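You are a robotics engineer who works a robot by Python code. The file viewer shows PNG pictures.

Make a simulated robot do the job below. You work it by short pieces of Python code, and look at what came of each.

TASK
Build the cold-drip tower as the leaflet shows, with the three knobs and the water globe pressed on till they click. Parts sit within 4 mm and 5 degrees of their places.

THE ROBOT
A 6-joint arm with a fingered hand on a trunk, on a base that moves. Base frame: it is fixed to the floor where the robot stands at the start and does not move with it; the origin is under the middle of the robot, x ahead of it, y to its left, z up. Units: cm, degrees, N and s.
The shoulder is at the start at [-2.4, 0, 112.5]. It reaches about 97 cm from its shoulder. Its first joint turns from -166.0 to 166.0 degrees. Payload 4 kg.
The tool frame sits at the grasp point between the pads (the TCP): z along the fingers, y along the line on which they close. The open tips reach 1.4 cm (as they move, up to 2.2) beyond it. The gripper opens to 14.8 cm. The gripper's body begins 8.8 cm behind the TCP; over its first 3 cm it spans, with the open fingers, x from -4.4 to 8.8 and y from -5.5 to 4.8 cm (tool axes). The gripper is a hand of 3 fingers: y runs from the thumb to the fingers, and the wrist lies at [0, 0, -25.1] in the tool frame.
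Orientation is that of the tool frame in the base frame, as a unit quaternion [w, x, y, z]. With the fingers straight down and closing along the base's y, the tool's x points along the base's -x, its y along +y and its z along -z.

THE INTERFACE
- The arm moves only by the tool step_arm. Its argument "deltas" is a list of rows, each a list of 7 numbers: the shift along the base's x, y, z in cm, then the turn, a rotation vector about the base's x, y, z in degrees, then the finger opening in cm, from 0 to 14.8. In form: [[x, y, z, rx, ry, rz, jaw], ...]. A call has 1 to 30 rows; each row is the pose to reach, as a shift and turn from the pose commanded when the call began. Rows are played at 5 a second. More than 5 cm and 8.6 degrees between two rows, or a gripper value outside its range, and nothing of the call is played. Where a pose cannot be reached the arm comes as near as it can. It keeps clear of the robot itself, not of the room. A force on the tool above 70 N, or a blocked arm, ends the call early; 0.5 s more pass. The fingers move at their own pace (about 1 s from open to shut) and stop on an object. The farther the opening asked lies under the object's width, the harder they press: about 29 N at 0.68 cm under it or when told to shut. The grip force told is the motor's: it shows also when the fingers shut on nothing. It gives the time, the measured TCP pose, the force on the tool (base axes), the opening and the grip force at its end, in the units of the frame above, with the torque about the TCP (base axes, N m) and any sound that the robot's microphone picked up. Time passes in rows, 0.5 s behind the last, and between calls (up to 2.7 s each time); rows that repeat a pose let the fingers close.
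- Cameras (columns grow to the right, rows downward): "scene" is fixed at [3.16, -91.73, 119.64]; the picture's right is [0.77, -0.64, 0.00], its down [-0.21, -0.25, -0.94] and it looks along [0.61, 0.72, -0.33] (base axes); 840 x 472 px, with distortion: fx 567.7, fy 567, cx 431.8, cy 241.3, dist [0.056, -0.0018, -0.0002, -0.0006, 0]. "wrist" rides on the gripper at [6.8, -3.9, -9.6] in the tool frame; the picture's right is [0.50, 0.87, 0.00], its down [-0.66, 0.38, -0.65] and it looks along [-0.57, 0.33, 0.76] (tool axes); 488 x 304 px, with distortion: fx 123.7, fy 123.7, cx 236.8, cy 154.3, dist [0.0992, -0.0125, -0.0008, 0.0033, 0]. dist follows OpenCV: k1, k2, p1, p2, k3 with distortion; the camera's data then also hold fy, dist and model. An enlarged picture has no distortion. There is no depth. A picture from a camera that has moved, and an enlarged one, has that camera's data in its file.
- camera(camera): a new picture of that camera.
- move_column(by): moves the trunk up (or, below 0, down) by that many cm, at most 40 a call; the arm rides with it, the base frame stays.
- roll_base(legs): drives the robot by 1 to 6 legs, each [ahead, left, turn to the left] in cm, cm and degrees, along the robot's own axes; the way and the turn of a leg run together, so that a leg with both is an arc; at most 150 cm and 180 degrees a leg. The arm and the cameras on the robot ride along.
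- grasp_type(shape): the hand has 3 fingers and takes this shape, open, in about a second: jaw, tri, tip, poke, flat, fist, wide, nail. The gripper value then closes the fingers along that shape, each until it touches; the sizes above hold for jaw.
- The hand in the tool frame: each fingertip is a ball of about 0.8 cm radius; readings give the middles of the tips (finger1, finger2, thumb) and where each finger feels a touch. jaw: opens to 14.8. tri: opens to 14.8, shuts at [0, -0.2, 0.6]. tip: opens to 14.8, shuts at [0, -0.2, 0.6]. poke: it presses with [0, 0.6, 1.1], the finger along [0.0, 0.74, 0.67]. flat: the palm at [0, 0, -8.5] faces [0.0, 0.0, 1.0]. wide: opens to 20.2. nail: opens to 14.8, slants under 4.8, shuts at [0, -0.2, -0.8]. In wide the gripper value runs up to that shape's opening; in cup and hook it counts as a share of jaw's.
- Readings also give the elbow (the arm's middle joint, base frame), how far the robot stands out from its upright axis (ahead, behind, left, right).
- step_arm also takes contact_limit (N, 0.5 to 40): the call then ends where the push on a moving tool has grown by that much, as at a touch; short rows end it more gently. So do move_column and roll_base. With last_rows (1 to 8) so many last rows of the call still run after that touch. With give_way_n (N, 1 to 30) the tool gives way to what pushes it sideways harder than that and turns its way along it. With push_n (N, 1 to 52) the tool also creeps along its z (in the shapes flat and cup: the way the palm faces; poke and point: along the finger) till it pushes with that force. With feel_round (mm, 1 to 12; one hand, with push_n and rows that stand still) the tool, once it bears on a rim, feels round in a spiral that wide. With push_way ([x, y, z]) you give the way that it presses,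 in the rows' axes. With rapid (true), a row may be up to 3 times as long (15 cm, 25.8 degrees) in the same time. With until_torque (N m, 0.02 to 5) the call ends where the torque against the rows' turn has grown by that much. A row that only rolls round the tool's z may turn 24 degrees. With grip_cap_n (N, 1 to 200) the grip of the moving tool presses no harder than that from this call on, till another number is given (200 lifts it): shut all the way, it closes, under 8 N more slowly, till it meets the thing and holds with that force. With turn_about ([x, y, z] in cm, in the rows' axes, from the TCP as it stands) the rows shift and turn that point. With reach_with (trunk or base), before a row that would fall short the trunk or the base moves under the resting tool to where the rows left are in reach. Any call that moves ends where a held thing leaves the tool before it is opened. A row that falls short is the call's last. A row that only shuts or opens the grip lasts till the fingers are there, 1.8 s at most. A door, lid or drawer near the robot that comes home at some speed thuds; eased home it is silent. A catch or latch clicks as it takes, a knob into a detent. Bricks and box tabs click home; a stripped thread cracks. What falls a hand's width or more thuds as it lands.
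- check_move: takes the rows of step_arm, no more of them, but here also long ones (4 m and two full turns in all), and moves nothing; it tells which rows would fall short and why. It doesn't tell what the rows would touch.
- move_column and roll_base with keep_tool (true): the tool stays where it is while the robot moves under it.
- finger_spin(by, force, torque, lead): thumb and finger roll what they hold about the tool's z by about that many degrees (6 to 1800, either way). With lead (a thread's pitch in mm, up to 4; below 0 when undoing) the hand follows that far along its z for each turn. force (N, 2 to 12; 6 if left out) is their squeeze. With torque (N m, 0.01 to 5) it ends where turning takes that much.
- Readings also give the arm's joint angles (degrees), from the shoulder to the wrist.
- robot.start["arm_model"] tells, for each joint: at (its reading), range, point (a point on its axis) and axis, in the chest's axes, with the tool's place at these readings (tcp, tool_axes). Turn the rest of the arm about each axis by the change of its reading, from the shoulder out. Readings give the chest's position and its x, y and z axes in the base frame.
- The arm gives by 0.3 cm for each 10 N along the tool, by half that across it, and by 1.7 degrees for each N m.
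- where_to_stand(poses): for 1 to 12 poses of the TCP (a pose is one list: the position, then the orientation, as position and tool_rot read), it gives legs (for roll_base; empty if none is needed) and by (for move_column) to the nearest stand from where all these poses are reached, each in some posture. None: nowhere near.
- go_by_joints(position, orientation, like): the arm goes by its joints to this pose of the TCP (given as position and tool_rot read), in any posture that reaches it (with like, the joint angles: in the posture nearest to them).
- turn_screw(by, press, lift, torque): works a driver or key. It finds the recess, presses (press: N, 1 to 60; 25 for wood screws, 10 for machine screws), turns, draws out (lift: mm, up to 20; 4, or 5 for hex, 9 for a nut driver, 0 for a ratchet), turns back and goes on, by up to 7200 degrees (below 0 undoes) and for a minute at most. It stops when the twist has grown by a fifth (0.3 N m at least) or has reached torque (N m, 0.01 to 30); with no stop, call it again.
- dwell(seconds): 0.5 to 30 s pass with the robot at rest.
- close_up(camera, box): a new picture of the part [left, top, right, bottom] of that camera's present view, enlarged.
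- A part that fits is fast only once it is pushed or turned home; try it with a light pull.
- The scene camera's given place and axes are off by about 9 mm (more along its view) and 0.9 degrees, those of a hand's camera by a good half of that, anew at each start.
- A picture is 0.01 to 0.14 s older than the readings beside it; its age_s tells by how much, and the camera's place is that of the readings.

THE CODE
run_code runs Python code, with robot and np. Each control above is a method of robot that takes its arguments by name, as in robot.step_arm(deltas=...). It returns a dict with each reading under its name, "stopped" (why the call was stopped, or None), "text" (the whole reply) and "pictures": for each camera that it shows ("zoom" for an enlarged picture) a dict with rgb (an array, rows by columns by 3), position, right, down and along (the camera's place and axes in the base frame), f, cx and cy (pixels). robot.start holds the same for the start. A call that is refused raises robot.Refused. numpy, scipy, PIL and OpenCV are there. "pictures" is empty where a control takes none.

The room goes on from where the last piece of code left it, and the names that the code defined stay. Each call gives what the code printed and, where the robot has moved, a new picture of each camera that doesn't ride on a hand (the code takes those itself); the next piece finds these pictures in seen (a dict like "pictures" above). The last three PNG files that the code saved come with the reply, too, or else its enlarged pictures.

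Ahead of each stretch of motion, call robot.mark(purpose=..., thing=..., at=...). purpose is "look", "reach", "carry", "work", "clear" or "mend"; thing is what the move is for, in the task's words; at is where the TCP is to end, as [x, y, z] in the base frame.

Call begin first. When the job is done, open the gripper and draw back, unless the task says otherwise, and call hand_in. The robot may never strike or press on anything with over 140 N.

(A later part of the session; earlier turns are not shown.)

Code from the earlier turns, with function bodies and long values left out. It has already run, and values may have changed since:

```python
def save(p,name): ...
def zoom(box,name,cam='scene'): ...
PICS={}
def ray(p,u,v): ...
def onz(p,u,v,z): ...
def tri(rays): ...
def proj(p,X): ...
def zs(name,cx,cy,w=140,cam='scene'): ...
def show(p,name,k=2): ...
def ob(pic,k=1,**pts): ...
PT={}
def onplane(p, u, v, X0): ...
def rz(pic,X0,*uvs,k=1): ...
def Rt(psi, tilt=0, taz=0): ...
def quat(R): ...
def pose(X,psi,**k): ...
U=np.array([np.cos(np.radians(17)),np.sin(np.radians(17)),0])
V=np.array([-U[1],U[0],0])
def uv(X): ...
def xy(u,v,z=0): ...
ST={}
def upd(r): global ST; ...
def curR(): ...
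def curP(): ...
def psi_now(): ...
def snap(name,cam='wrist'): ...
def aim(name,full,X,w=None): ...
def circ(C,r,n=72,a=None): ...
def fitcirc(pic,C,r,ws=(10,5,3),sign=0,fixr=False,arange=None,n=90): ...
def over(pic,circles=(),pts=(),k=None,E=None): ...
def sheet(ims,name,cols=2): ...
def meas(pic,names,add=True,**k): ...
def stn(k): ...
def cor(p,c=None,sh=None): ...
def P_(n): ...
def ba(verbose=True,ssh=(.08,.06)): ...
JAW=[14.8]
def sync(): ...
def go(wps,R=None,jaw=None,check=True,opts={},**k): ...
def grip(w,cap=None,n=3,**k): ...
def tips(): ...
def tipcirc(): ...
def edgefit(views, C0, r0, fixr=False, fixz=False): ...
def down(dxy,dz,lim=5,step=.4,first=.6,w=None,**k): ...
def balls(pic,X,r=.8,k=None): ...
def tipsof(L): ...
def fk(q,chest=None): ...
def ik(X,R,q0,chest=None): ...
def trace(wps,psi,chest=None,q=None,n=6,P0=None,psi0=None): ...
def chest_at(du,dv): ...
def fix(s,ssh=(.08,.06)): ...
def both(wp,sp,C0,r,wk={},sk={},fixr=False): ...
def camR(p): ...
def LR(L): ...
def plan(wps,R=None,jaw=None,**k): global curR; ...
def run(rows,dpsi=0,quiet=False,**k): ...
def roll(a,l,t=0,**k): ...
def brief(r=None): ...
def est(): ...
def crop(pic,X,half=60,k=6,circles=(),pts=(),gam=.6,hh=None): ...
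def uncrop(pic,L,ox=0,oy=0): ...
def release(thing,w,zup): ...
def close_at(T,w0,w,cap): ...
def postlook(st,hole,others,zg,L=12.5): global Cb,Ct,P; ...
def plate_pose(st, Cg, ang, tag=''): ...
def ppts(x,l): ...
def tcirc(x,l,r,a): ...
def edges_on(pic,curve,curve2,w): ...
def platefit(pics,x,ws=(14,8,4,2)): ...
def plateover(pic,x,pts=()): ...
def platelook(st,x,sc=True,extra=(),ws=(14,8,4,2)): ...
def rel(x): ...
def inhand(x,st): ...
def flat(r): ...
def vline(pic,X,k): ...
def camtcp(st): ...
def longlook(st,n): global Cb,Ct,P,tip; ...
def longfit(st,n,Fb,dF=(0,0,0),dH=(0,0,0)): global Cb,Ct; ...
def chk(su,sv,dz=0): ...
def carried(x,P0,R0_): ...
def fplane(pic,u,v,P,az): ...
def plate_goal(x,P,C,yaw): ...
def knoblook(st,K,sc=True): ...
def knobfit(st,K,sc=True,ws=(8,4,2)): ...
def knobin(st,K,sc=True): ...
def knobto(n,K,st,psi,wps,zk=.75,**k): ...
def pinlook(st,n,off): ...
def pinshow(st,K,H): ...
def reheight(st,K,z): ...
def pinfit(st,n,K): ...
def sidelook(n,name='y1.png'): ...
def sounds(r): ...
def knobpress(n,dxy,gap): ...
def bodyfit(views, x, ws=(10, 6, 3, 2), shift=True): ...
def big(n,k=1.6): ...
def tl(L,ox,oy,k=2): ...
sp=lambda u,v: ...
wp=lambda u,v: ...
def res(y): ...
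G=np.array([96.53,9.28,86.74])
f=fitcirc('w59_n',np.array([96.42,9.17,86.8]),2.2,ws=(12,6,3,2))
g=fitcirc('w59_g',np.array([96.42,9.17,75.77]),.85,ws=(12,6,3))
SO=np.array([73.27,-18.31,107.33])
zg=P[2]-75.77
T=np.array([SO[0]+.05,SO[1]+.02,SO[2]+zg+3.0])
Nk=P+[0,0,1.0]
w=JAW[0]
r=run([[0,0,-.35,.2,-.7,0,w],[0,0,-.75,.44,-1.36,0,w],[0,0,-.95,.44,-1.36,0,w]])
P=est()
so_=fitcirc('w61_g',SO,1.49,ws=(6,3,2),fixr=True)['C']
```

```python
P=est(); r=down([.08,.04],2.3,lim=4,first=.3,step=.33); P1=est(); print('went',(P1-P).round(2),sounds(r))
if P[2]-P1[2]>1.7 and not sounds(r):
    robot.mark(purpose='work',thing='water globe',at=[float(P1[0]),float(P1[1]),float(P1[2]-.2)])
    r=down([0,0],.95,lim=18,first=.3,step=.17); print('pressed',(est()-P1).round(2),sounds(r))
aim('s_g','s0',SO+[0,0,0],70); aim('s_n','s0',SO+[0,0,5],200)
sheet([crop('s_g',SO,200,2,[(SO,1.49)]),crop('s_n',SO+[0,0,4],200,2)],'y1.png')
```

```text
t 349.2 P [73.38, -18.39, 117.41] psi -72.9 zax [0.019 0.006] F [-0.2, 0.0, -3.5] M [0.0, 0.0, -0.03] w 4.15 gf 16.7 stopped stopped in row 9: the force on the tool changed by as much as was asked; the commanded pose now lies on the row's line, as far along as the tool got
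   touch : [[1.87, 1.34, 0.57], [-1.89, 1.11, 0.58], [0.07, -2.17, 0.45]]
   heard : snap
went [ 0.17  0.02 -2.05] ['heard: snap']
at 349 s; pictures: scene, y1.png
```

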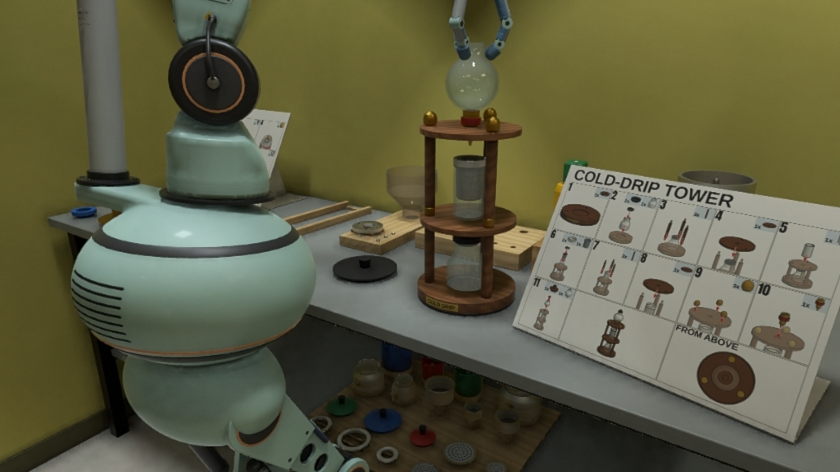

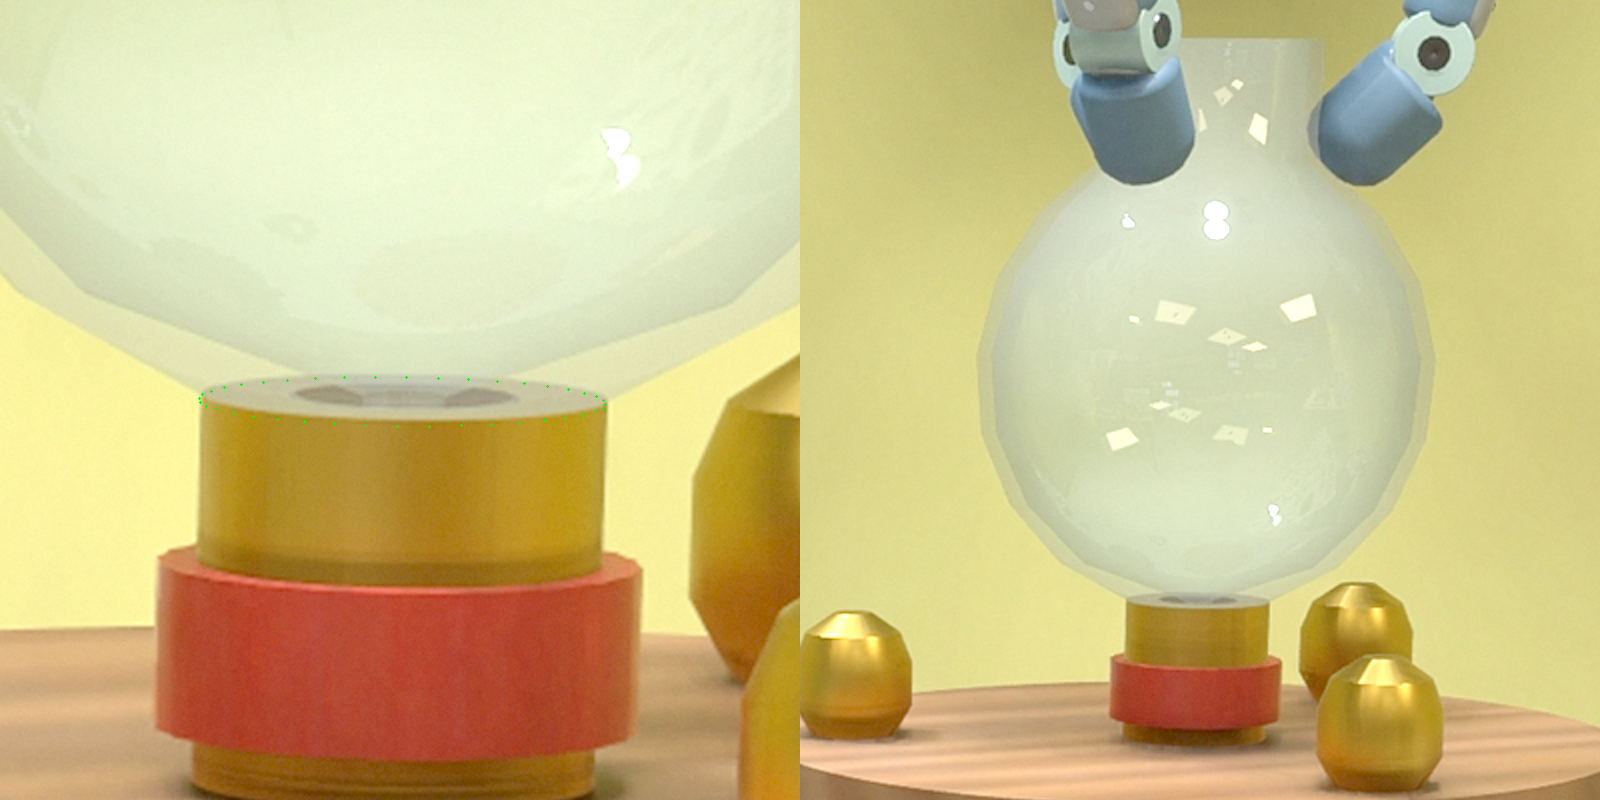

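```python
P=est(); robot.mark(purpose='work',thing='water globe',at=[float(P[0]),float(P[1]),float(P[2])])
w=JAW[0]; r=run([[0,0,z,0,0,0,w] for z in (.1,.2,.2,.2)]); print(est(),sounds(r))
aim('s_g','s0',SO+[0,0,-1],70); sheet([crop('s_g',SO-[0,0,1.2],200,2,[(SO,1.49),(SO-[0,0,2.8],1.49)])],'y1.png')
```

```text
t 350.1 P [73.25, -18.48, 117.56] psi -72.9 zax [0.019 0.006] F [-0.1, 0.4, -2.0] M [0.01, 0.01, 0.02] w 4.15 gf 16.9 stopped None
   mean force : [-0.25, 0.56, -2.42]
   touch : [[1.9, 1.34, 0.59], [-1.85, 1.01, 0.48], [0.03, -2.12, 0.54]]
[ 73.33832299 -18.43957318 117.58335731] []
at 350 s; pictures: scene, y1.png
```

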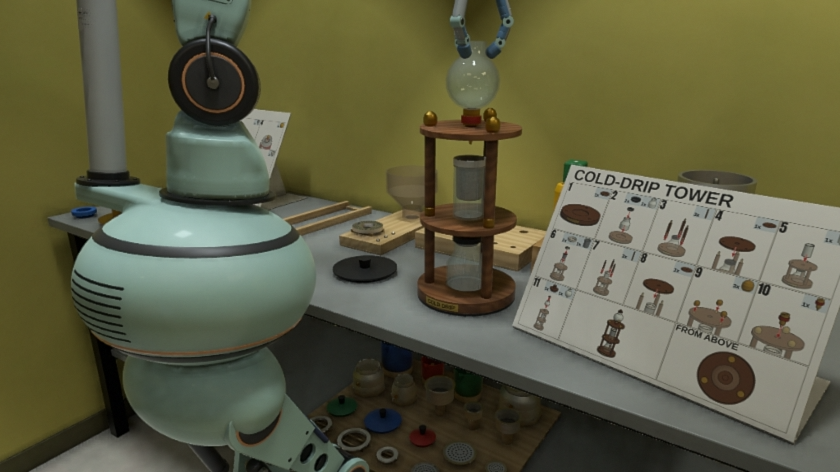

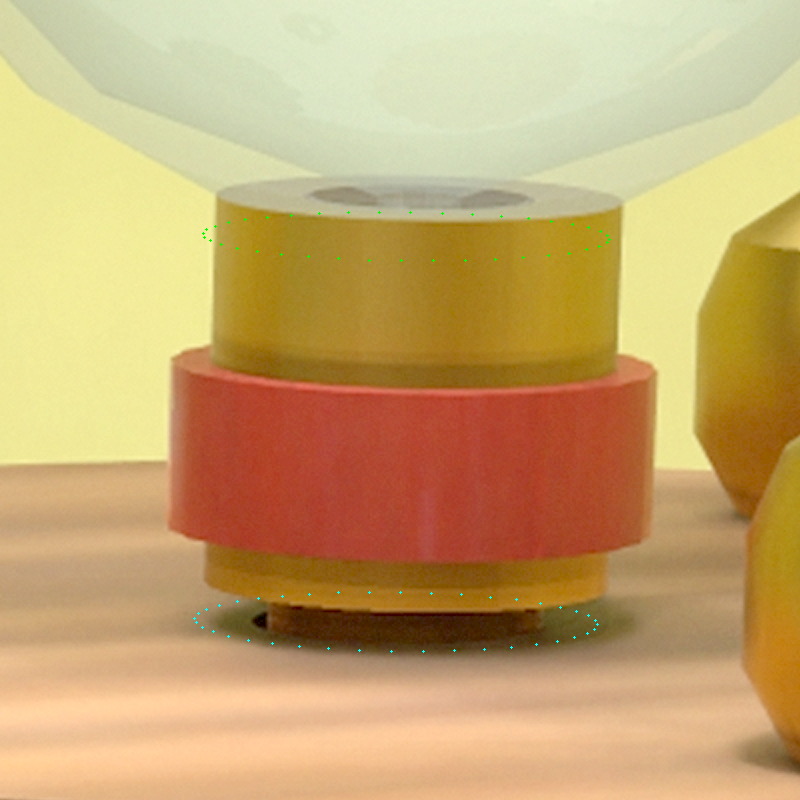

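```python
P=est(); robot.mark(purpose='clear',thing='water globe',at=[float(P[0]),float(P[1]),123.0])
r=run([[-.03,.04,-.18,0,0,0,w],[-.05,.07,-.33,0,0,0,w],[-.05,.07,-.4,0,0,0,w],[-.05,.07,-.4,0,0,0,w]],contact_limit=7)
r=run([[0,0,.05,0,0,0,6.2]]*2+[[0,0,z,0,0,0,6.2] for z in (.7,2,3.6,5,5.8)]); print(ST['fingertips'],ST.get('touch'))
snap('w62'); GN=np.array([73.27,-18.3,118.3]); aim('w62_n','w62',GN,100); aim('s_n','s0',SO+[0,0,5],200); aim('s_nk','s0',GN-[0,0,1],70)
f=fitcirc('w62_n',GN,2.2,ws=(10,5,3,2)); g=fitcirc('w62_n',f['C'],1.9,ws=(4,2)); print(f['C'],f['r'],f['inl'],g['r'],camtcp('w62'),est())
sheet([crop('w62_n',GN,130,3,[(f['C'],f['r']),(g['C'],g['r'])]),crop('s_n',SO+[0,0,4],200,2),crop('s_nk',GN-[0,0,1],200,2,[(GN,2.2)])],'y1.png')
L=PT['lid']
for du,dv in ((-18,0),(-15,-5)):
    ch=chest_at(du,dv); print(du,dv); trace([xy(55,-10,100),L+[0,0,3],L-[0,0,.5],L+[0,0,20],GN+[0,0,6],GN+[0,0,2]],-73,ch,P0=est()+du*U+dv*V)
```

```text
t 351.1 P [73.21, -18.2, 117.13] psi -72.9 zax [0.021 0.005] F [-0.3, 0.3, 1.9] M [-0.02, -0.06, 0.03] w 4.15 gf 16.5 stopped None
   touch : [[2.0, 1.29, 0.56], [-2.0, 1.15, 0.73], [0.13, -2.17, 0.51]]
t 353.5 P [73.28, -18.3, 123.18] psi -72.9 zax [0.018 0.004] F [-0.4, 0.0, 0.2] M [-0.02, -0.02, 0.01] w 6.2 gf 0.1 stopped None
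[[3.44, 1.99, 0.54], [-3.38, 1.96, 0.52], [-0.01, -3.89, 0.58]] None
[ 73.23958974 -18.23891239 118.3       ] 2.194871851754885 0.9444444444444444 1.893088083499457 [ 73.25733038 -18.12136162 123.00292842] [ 73.27945198 -18.25154138 123.08929934]
-18 0
[ 55.5   6.5 100. ] [ -5.   9.   0. 120.  -1.  44.   6.] 0.0
[51.4 14.9 77.8] [-18.  39.   0. 121. -10.  13.  28.] 0.0
[51.4 14.9 74.3] [-18.  44.   0. 119. -14.  10.  31.] 0.0
[51.4 14.9 94.8] [-19.  15.   0. 122.  -4.  36.  22.] 0.0
[ 73.3 -18.3 124.3] [ 29.  23.   0.  56.   4.  94. -29.] 0.0
[ 73.3 -18.3 120.3] [ 29.  22.   0.  64.   4.  87. -29.] 0.0
-15 -5
[ 55.5   6.5 100. ] [-14.   6.   0. 124.  -3.  42.  16.] 0.0
[51.4 14.9 77.8] [-26.  39.   0. 122. -16.  12.  41.] 0.0
[51.4 14.9 74.3] [-26.  44.   0. 121. -22.   9.  47.] 0.0
[51.4 14.9 94.8] [-27.  15.   0. 123.  -6.  35.  32.] 0.0
[ 73.3 -18.3 124.3] [ 26.  14.   0.  71.   3.  89. -26.] 0.0
[ 73.3 -18.3 120.3] [ 26.  13.   0.  78.   3.  82. -26.] 0.0
at 354 s; pictures: scene, y1.png
```

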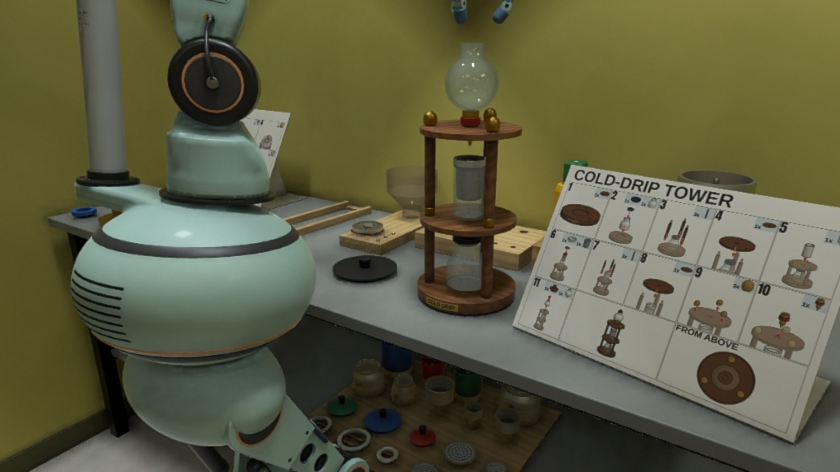

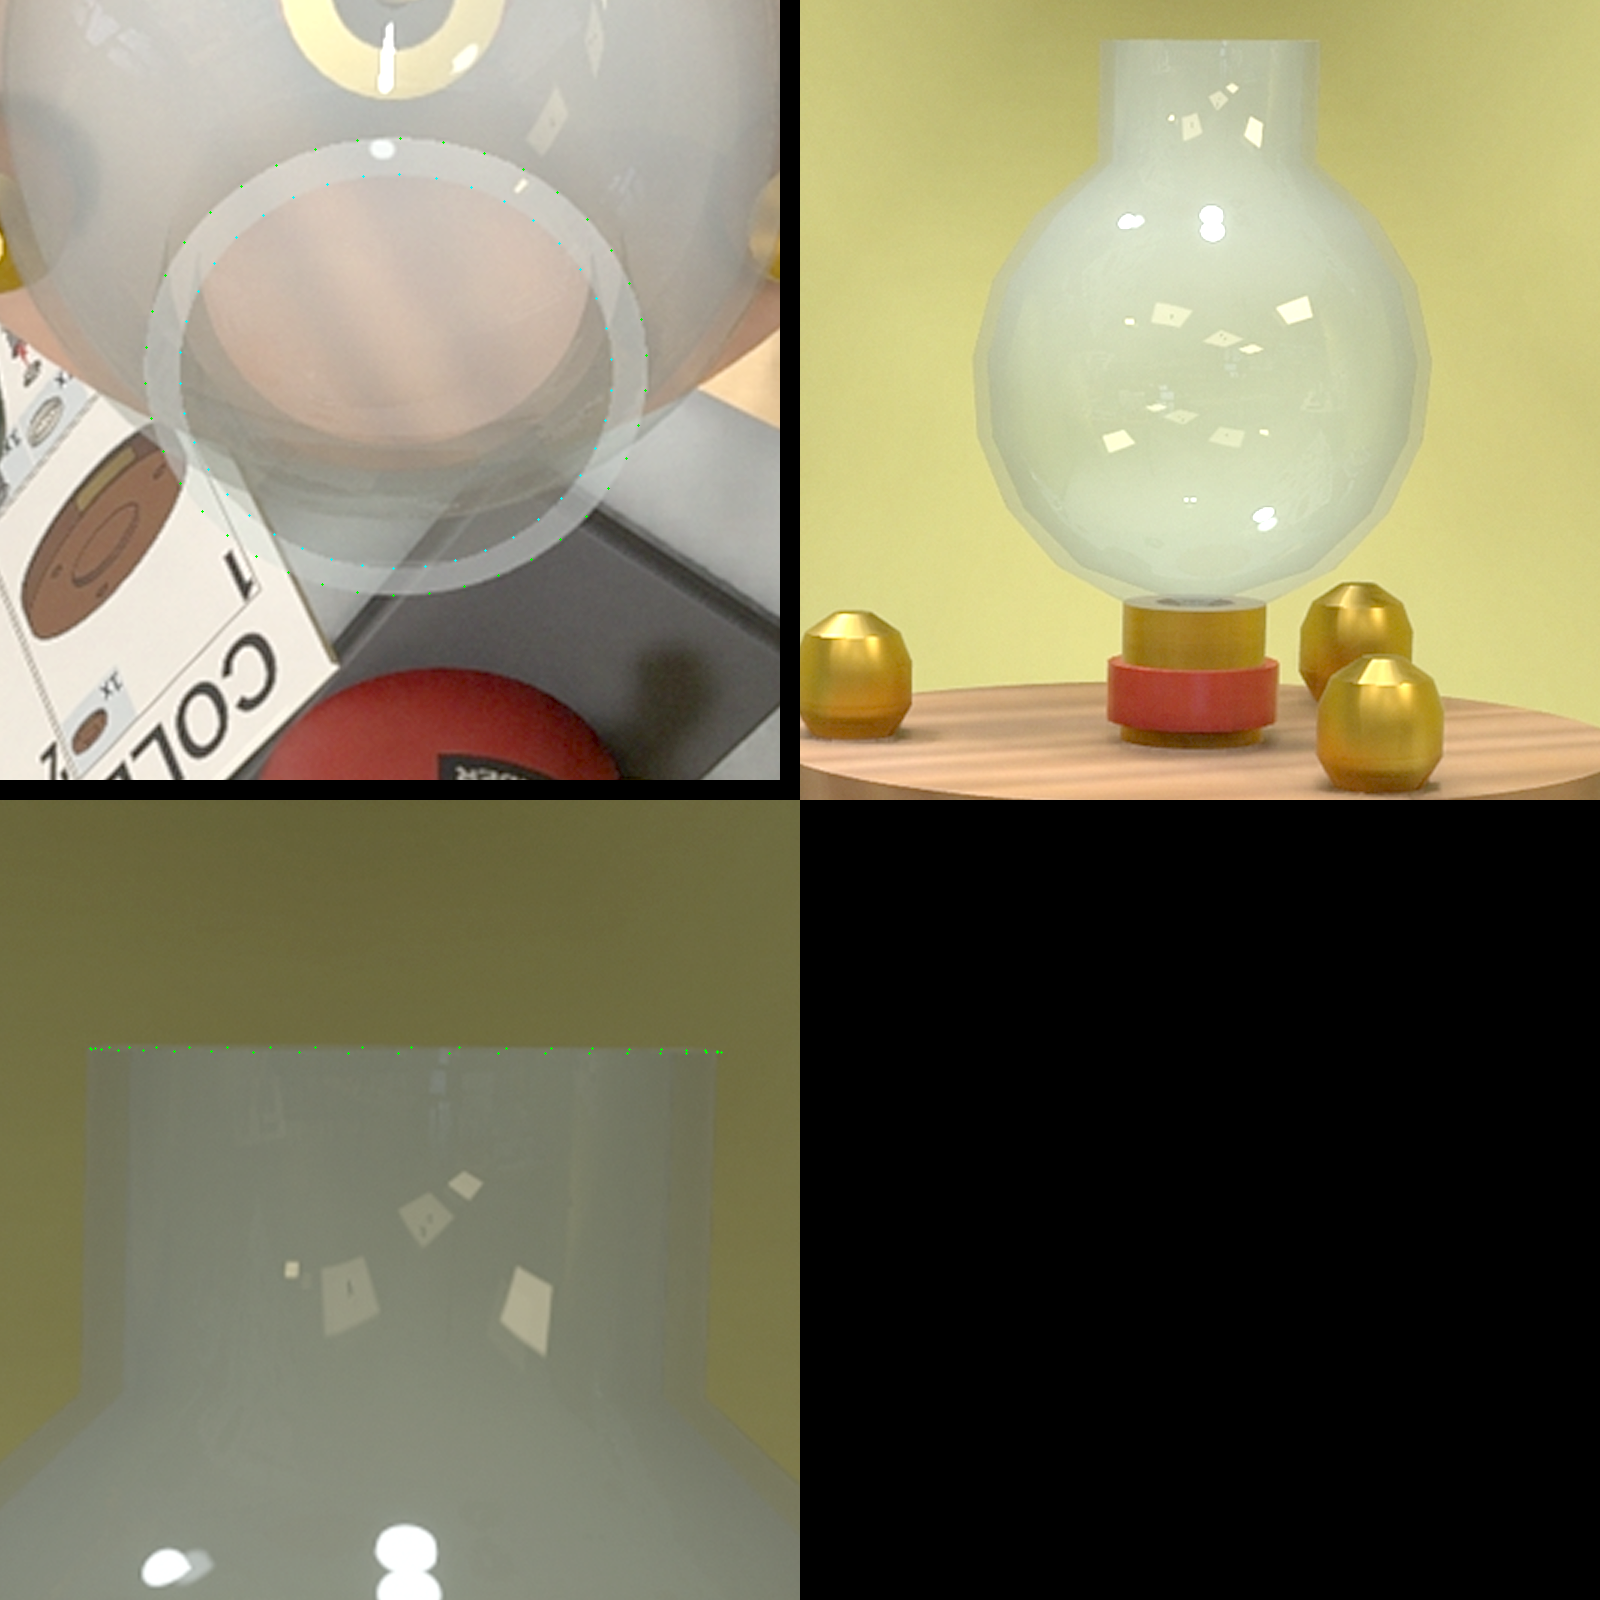

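```python
GN=np.array([73.24,-18.27,118.32])
robot.mark(purpose='reach',thing='lid',at=[float(L[0]),float(L[1]),74.9])
roll(-19.5,0)
P=est(); T=np.array([L[0],L[1],78.3])
go([xy(54,-12,108),[T[0],T[1],88],T],-97,jaw=3.8,P0=P,blend=9)
print(ST['joint angles'],est())
snap('w63'); aim('w63_l','w63',L-[0,0,1],82); aim('s_l','s0',L-[0,0,1.3],70)
f=fitcirc('w63_l',L,1.0,ws=(12,6,3,2)); print(f['C'],f['r'],f['inl'],camtcp('w63')); Lc=f['C']
cs=[(Lc,1.0),(Lc-[0,0,1.6],.8),(Lc-[0,0,1.9],2.4),(Lc-[0,0,2.35],2.4),(Lc-[0,0,3.07],1.8)]
sheet([crop('w63_l',Lc-[0,0,1.3],130,3,cs),crop('s_l',Lc-[0,0,1.5],200,2,cs)],'y1.png')
```

```text
t 355.4 P [54.74, -23.99, 122.99] psi -72.8 zax [0.025 0.007] F [-0.2, 0.0, -0.3] M [-0.01, 0.01, -0.01] w 6.2 gf 0.1 stopped None
   stand [ 15.7 -14.1] 17.2
t 360.0 P [51.35, 14.81, 78.38] psi -97.3 zax [ 0.001 -0.002] F [0.1, 0.4, 0.3] M [0.02, 0.02, 0.01] w 3.81 gf 0.1 stopped None
[-17.3, 38.9, 0.0, 118.6, -8.8, 15.5, 50.1] [51.427473   14.86405325 78.29969329]
[51.36449779 15.06792886 74.84981282] 0.9912367729089868 0.8777777777777778 [51.44433721 14.9884308  78.22463591]
at 360 s; pictures: scene, y1.png
```

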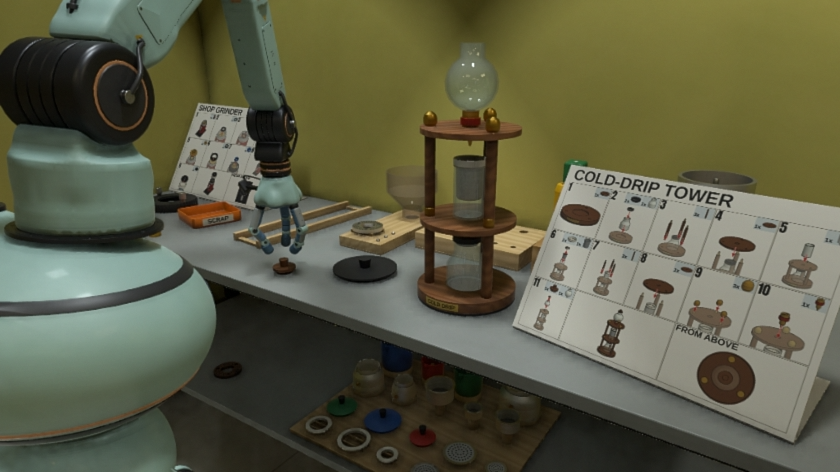

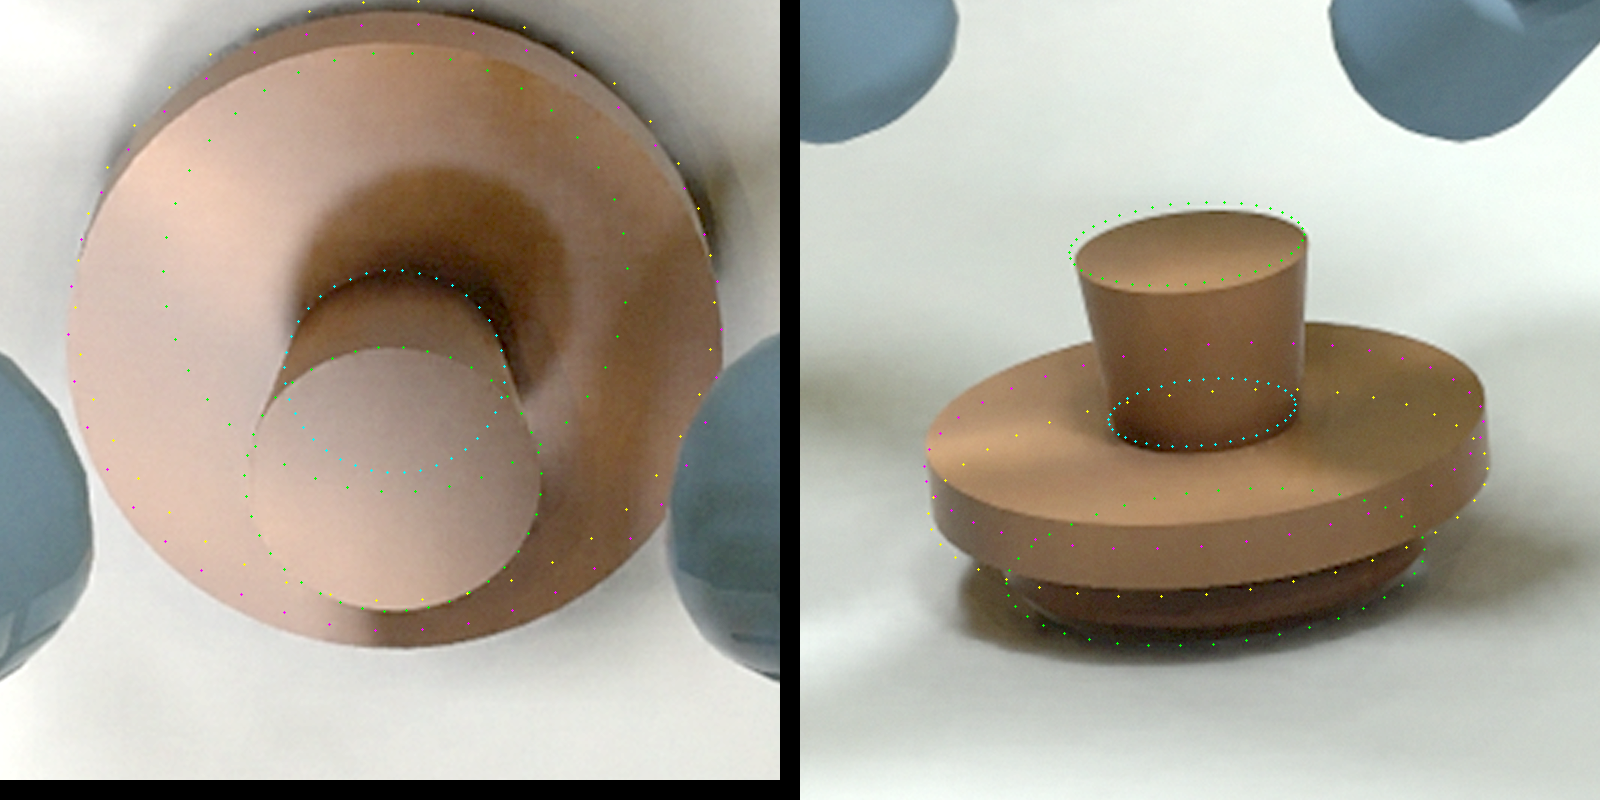

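```python
P=est(); T=np.array([51.36,15.0,74.92])
r=go([T],-97.3,jaw=3.2,P0=P,vmax=1.3,acc=.6,vend=.4,opts=dict(contact_limit=4))
close_at(T,2.8,.8,10)
snap('w64'); aim('w64_l','w64',L-[0,0,1],100); aim('s_l','s0',L-[0,0,1.3],70)
f=fitcirc('w64_l',Lc,1.0,ws=(12,6,3,2)); print(f['C'],f['r'],f['inl'],camtcp('w64')); Lc=f['C']
cs=[(Lc,1.0),(Lc-[0,0,1.65],2.4),(Lc-[0,0,2.25],2.4)]
sheet([crop('w64_l',Lc-[0,0,1.3],130,3,cs),crop('s_l',Lc-[0,0,1.5],200,2,cs)],'y1.png')
```

```text
t 362.0 P [51.15, 15.0, 75.01] psi -97.3 zax [ 0.001 -0.002] F [0.0, 0.5, -0.3] M [-0.01, -0.03, -0.01] w 3.26 gf 0.0 stopped None
trim [ 0.08 -0.09 -0.05]
t 363.6 P [51.28, 14.89, 75.02] psi -97.3 zax [ 0.001 -0.002] F [0.3, 0.2, -0.4] M [-0.02, 0.0, 0.0] w 1.63 gf 10.1 stopped None
   mean force : [0.2, 0.23, 0.27]
   touch : [[0.79, 0.43, 0.47], [-0.92, 0.62, 0.48], [-0.1, -0.9, 0.54]]
[[1.22, 0.73, 0.44], [-1.24, 0.76, 0.53], [-0.02, -1.37, 0.42]] (array([-0.02,  0.05]), 1.42, array([0.44, 0.53, 0.42])) [51.42 15.03 74.98]
[51.51151249 14.85076791 74.84981282] 1.012117653968614 0.8 [51.48433721 15.1484308  74.94463591]
at 364 s; pictures: scene, y1.png
```

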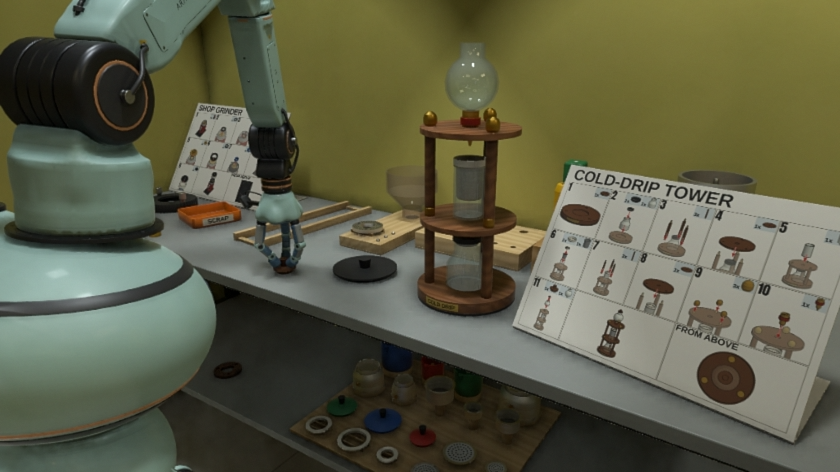

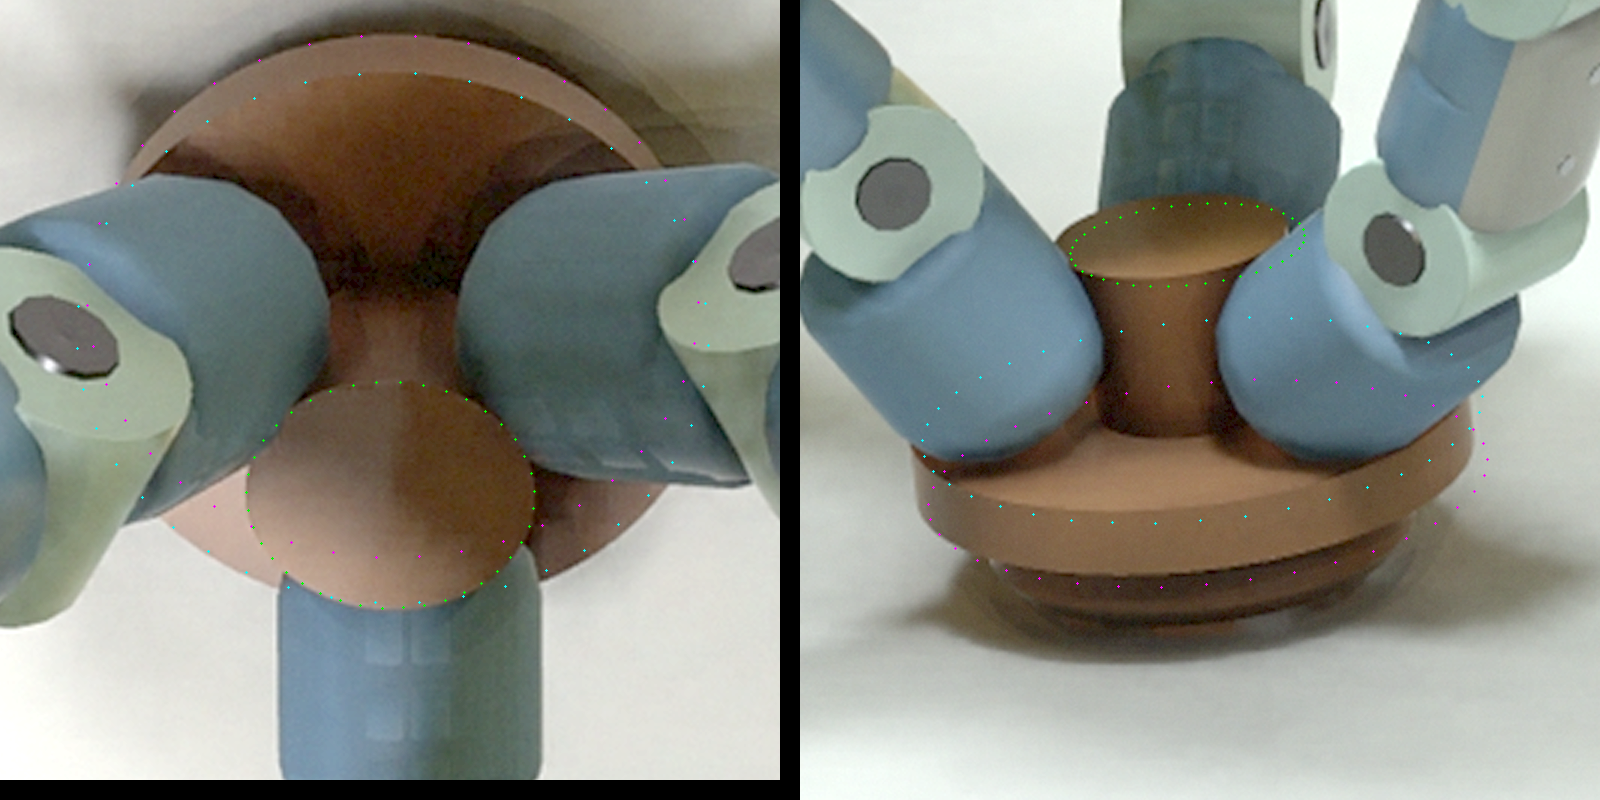

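```python
P=est(); T=np.array([GN[0],GN[1],122.1])
robot.mark(purpose='carry',thing='lid',at=[float(T[0]),float(T[1]),120.6])
go([P+[0,0,12],xy(56,-12,108),xy(61.5,-28,125),T+[0,0,3],T],-97.3,P0=P,blend=7,vmax=4)
snap('w65'); P=est(); Lc=camtcp('w65')+[0,-.15,.05]; print(P,camtcp('w65'))
aim('w65_l','w65',Lc-[0,0,2],100); aim('s_l','s0',Lc-[0,0,2.5],70)
cs=[(Lc,1.0),(Lc-[0,0,1.65],2.4),(Lc-[0,0,2.25],2.4),(GN,2.2)]
sheet([crop('w65_l',Lc-[0,0,2],130,3,cs),crop('s_l',Lc-[0,0,2.5],210,2,cs)],'y1.png')
```

```text
t 368.8 P [73.13, -18.38, 121.98] psi -97.3 zax [ 0.001 -0.002] F [-0.9, -0.2, -1.2] M [-0.01, -0.02, 0.0] w 1.63 gf 9.6 stopped None
   touch : [[0.7, 0.39, 0.55], [-0.91, 0.35, 0.44], [-0.11, -0.88, 0.47]]
[ 73.20706681 -18.27055432 121.970801  ] [ 73.22433721 -18.1315692  121.94463591]
at 369 s; pictures: scene, y1.png
```

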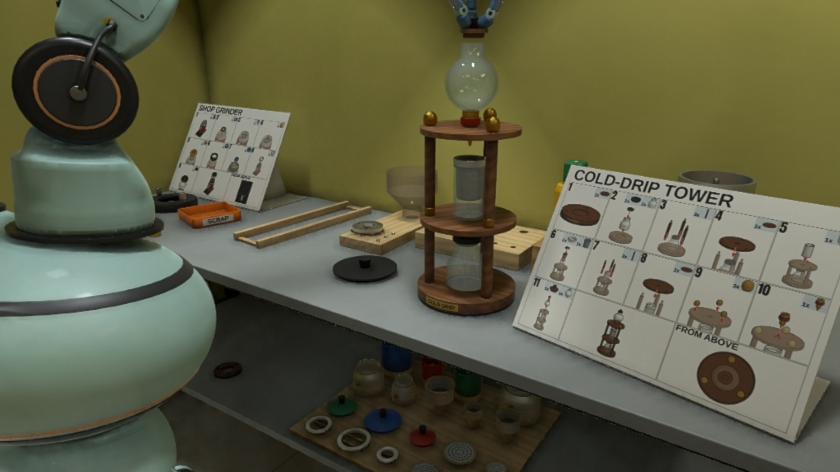

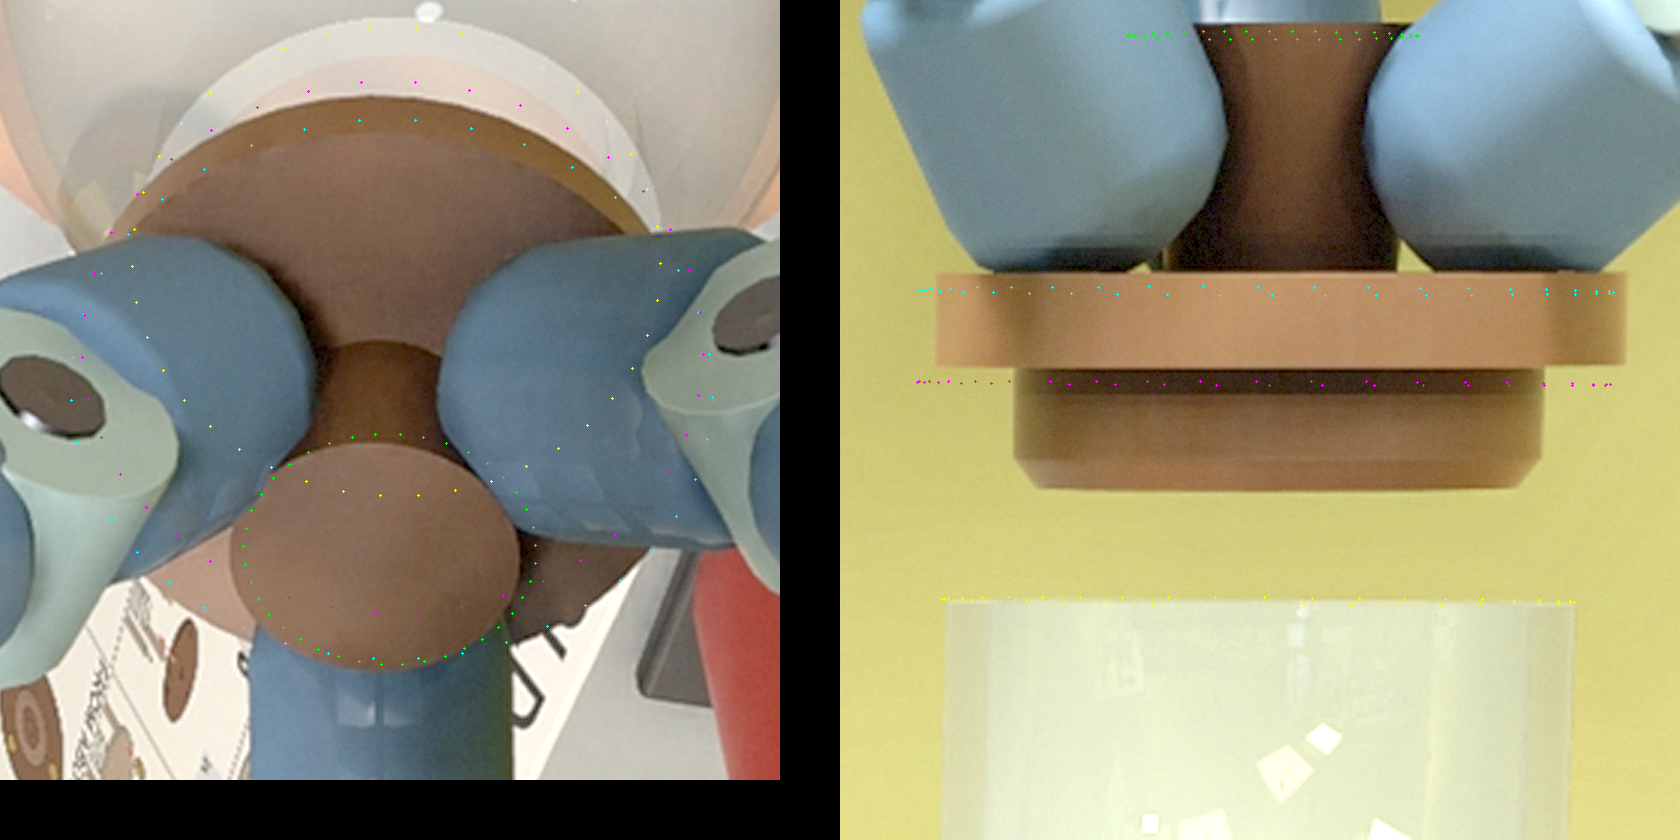

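```python
caz=psi_now()+210
a=fitcirc('w65_l',Lc+[-.05,-.1,.08],1.0,ws=(6,3,2),fixr=True); b=fitcirc('w65_l',Lc+[-.05,-.1,.1-2.25],2.4,ws=(6,3,2),fixr=True,arange=(caz-45,caz+45)); c=fitcirc('w65_l',GN+[0,.05,0],2.195,ws=(5,3,2),fixr=True,arange=(caz-60,caz+60))
for q in (a,b,c): print(q['C'].round(2),round(q['inl'],2))
```

```text
[ 73.13 -18.32 122.07] 0.86
[ 73.16 -18.37 119.84] 1.0
[ 73.23 -18.19 118.32] 0.97
at 369 s; pictures: none, as the robot has not moved
```

```python
P=est(); r=down([.06,.2],1.65,lim=2.5,first=.5,step=.23); P1=est(); print('went',(P1-P).round(2),sounds(r))
aim('s_l','s0',GN+[0,0,.5],70); sheet([crop('s_l',GN+[0,0,.5],210,2,[(GN,2.2)])],'y1.png')
```

```text
t 370.9 P [73.18, -18.17, 120.53] psi -97.3 zax [ 0.001 -0.002] F [-0.6, 0.4, 0.2] M [0.02, 0.03, -0.01] w 1.71 gf 9.8 stopped stopped in row 7: the force on the tool changed by as much as was asked; the commanded pose now lies on the row's line, as far along as the tool got
   touch : [[0.72, 0.35, 0.48], [-0.93, 0.36, 0.48], [-0.12, -0.98, 0.48]]
went [ 0.09  0.14 -1.46] []
at 371 s; pictures: scene, y1.png
```

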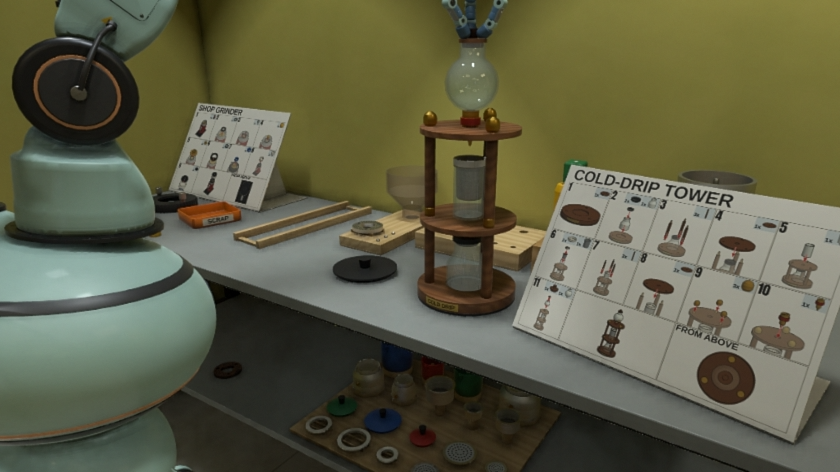

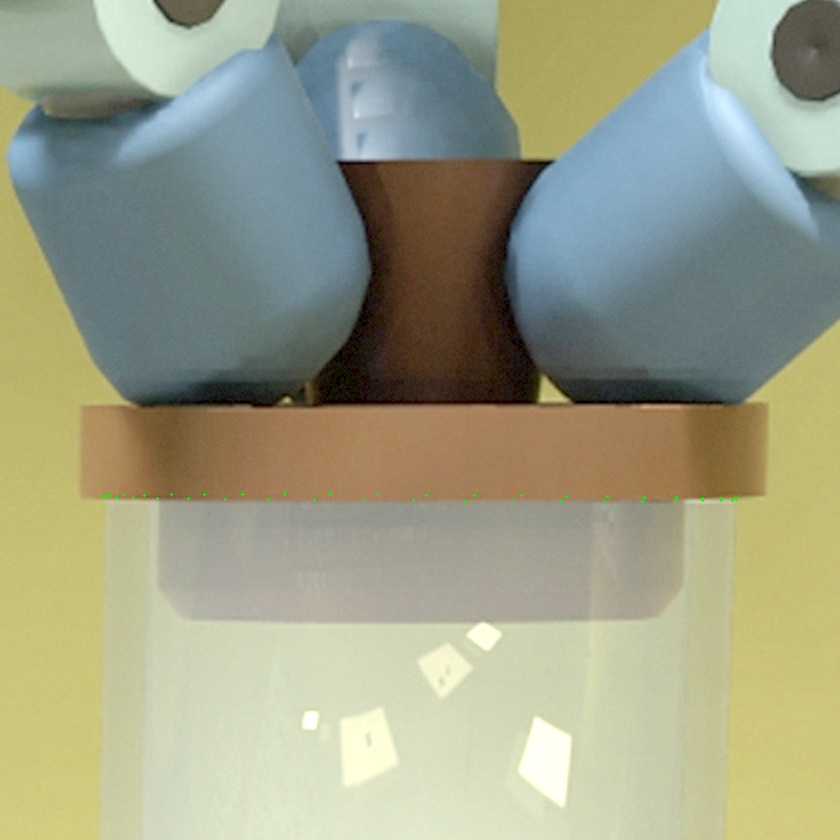

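```python
P=est(); E_=np.array([56.,2.,119.]); robot.mark(purpose='clear',thing='lid',at=[float(a) for a in E_])
r=run([[0,0,.15,0,0,0,3.6],[0,0,.25,0,0,0,3.6]]); print(ST.get('touch'))
P=est(); go([P+[0,0,5.5],[64,-8,126],E_],-97.3,jaw=9,P0=P,blend=4,vmax=3.4,jaw_span=(.15,.9))
snap('w66'); show(PICS['w66'],'a.png',3)
Bc=np.array([73.27,-18.28,0])
for n,z in (('s_f1',116),('s_f2',103),('s_f3',91),('s_f4',79)): aim(n,'s0',Bc+[0,0,z],150)
def bright(n): 
    im=PICS[n]['rgb']; return (255*np.clip(im/np.percentile(im,99.5),0,1)**.7).astype(np.uint8)
sheet([bright(n) for n in ('s_f1','s_f2','s_f3','s_f4')],'b.png')
```

```text
t 371.8 P [73.16, -18.03, 120.71] psi -97.3 zax [ 0.001 -0.002] F [0.2, -0.2, -1.0] M [0.02, 0.02, -0.04] w 3.45 gf 0.1 stopped None
None
t 375.1 P [56.02, 1.82, 119.19] psi -97.3 zax [ 0.001 -0.002] F [-0.1, 0.1, -0.1] M [0.02, 0.01, 0.02] w 8.99 gf 0.0 stopped None
at 375 s; pictures: scene, a.png, b.png
```

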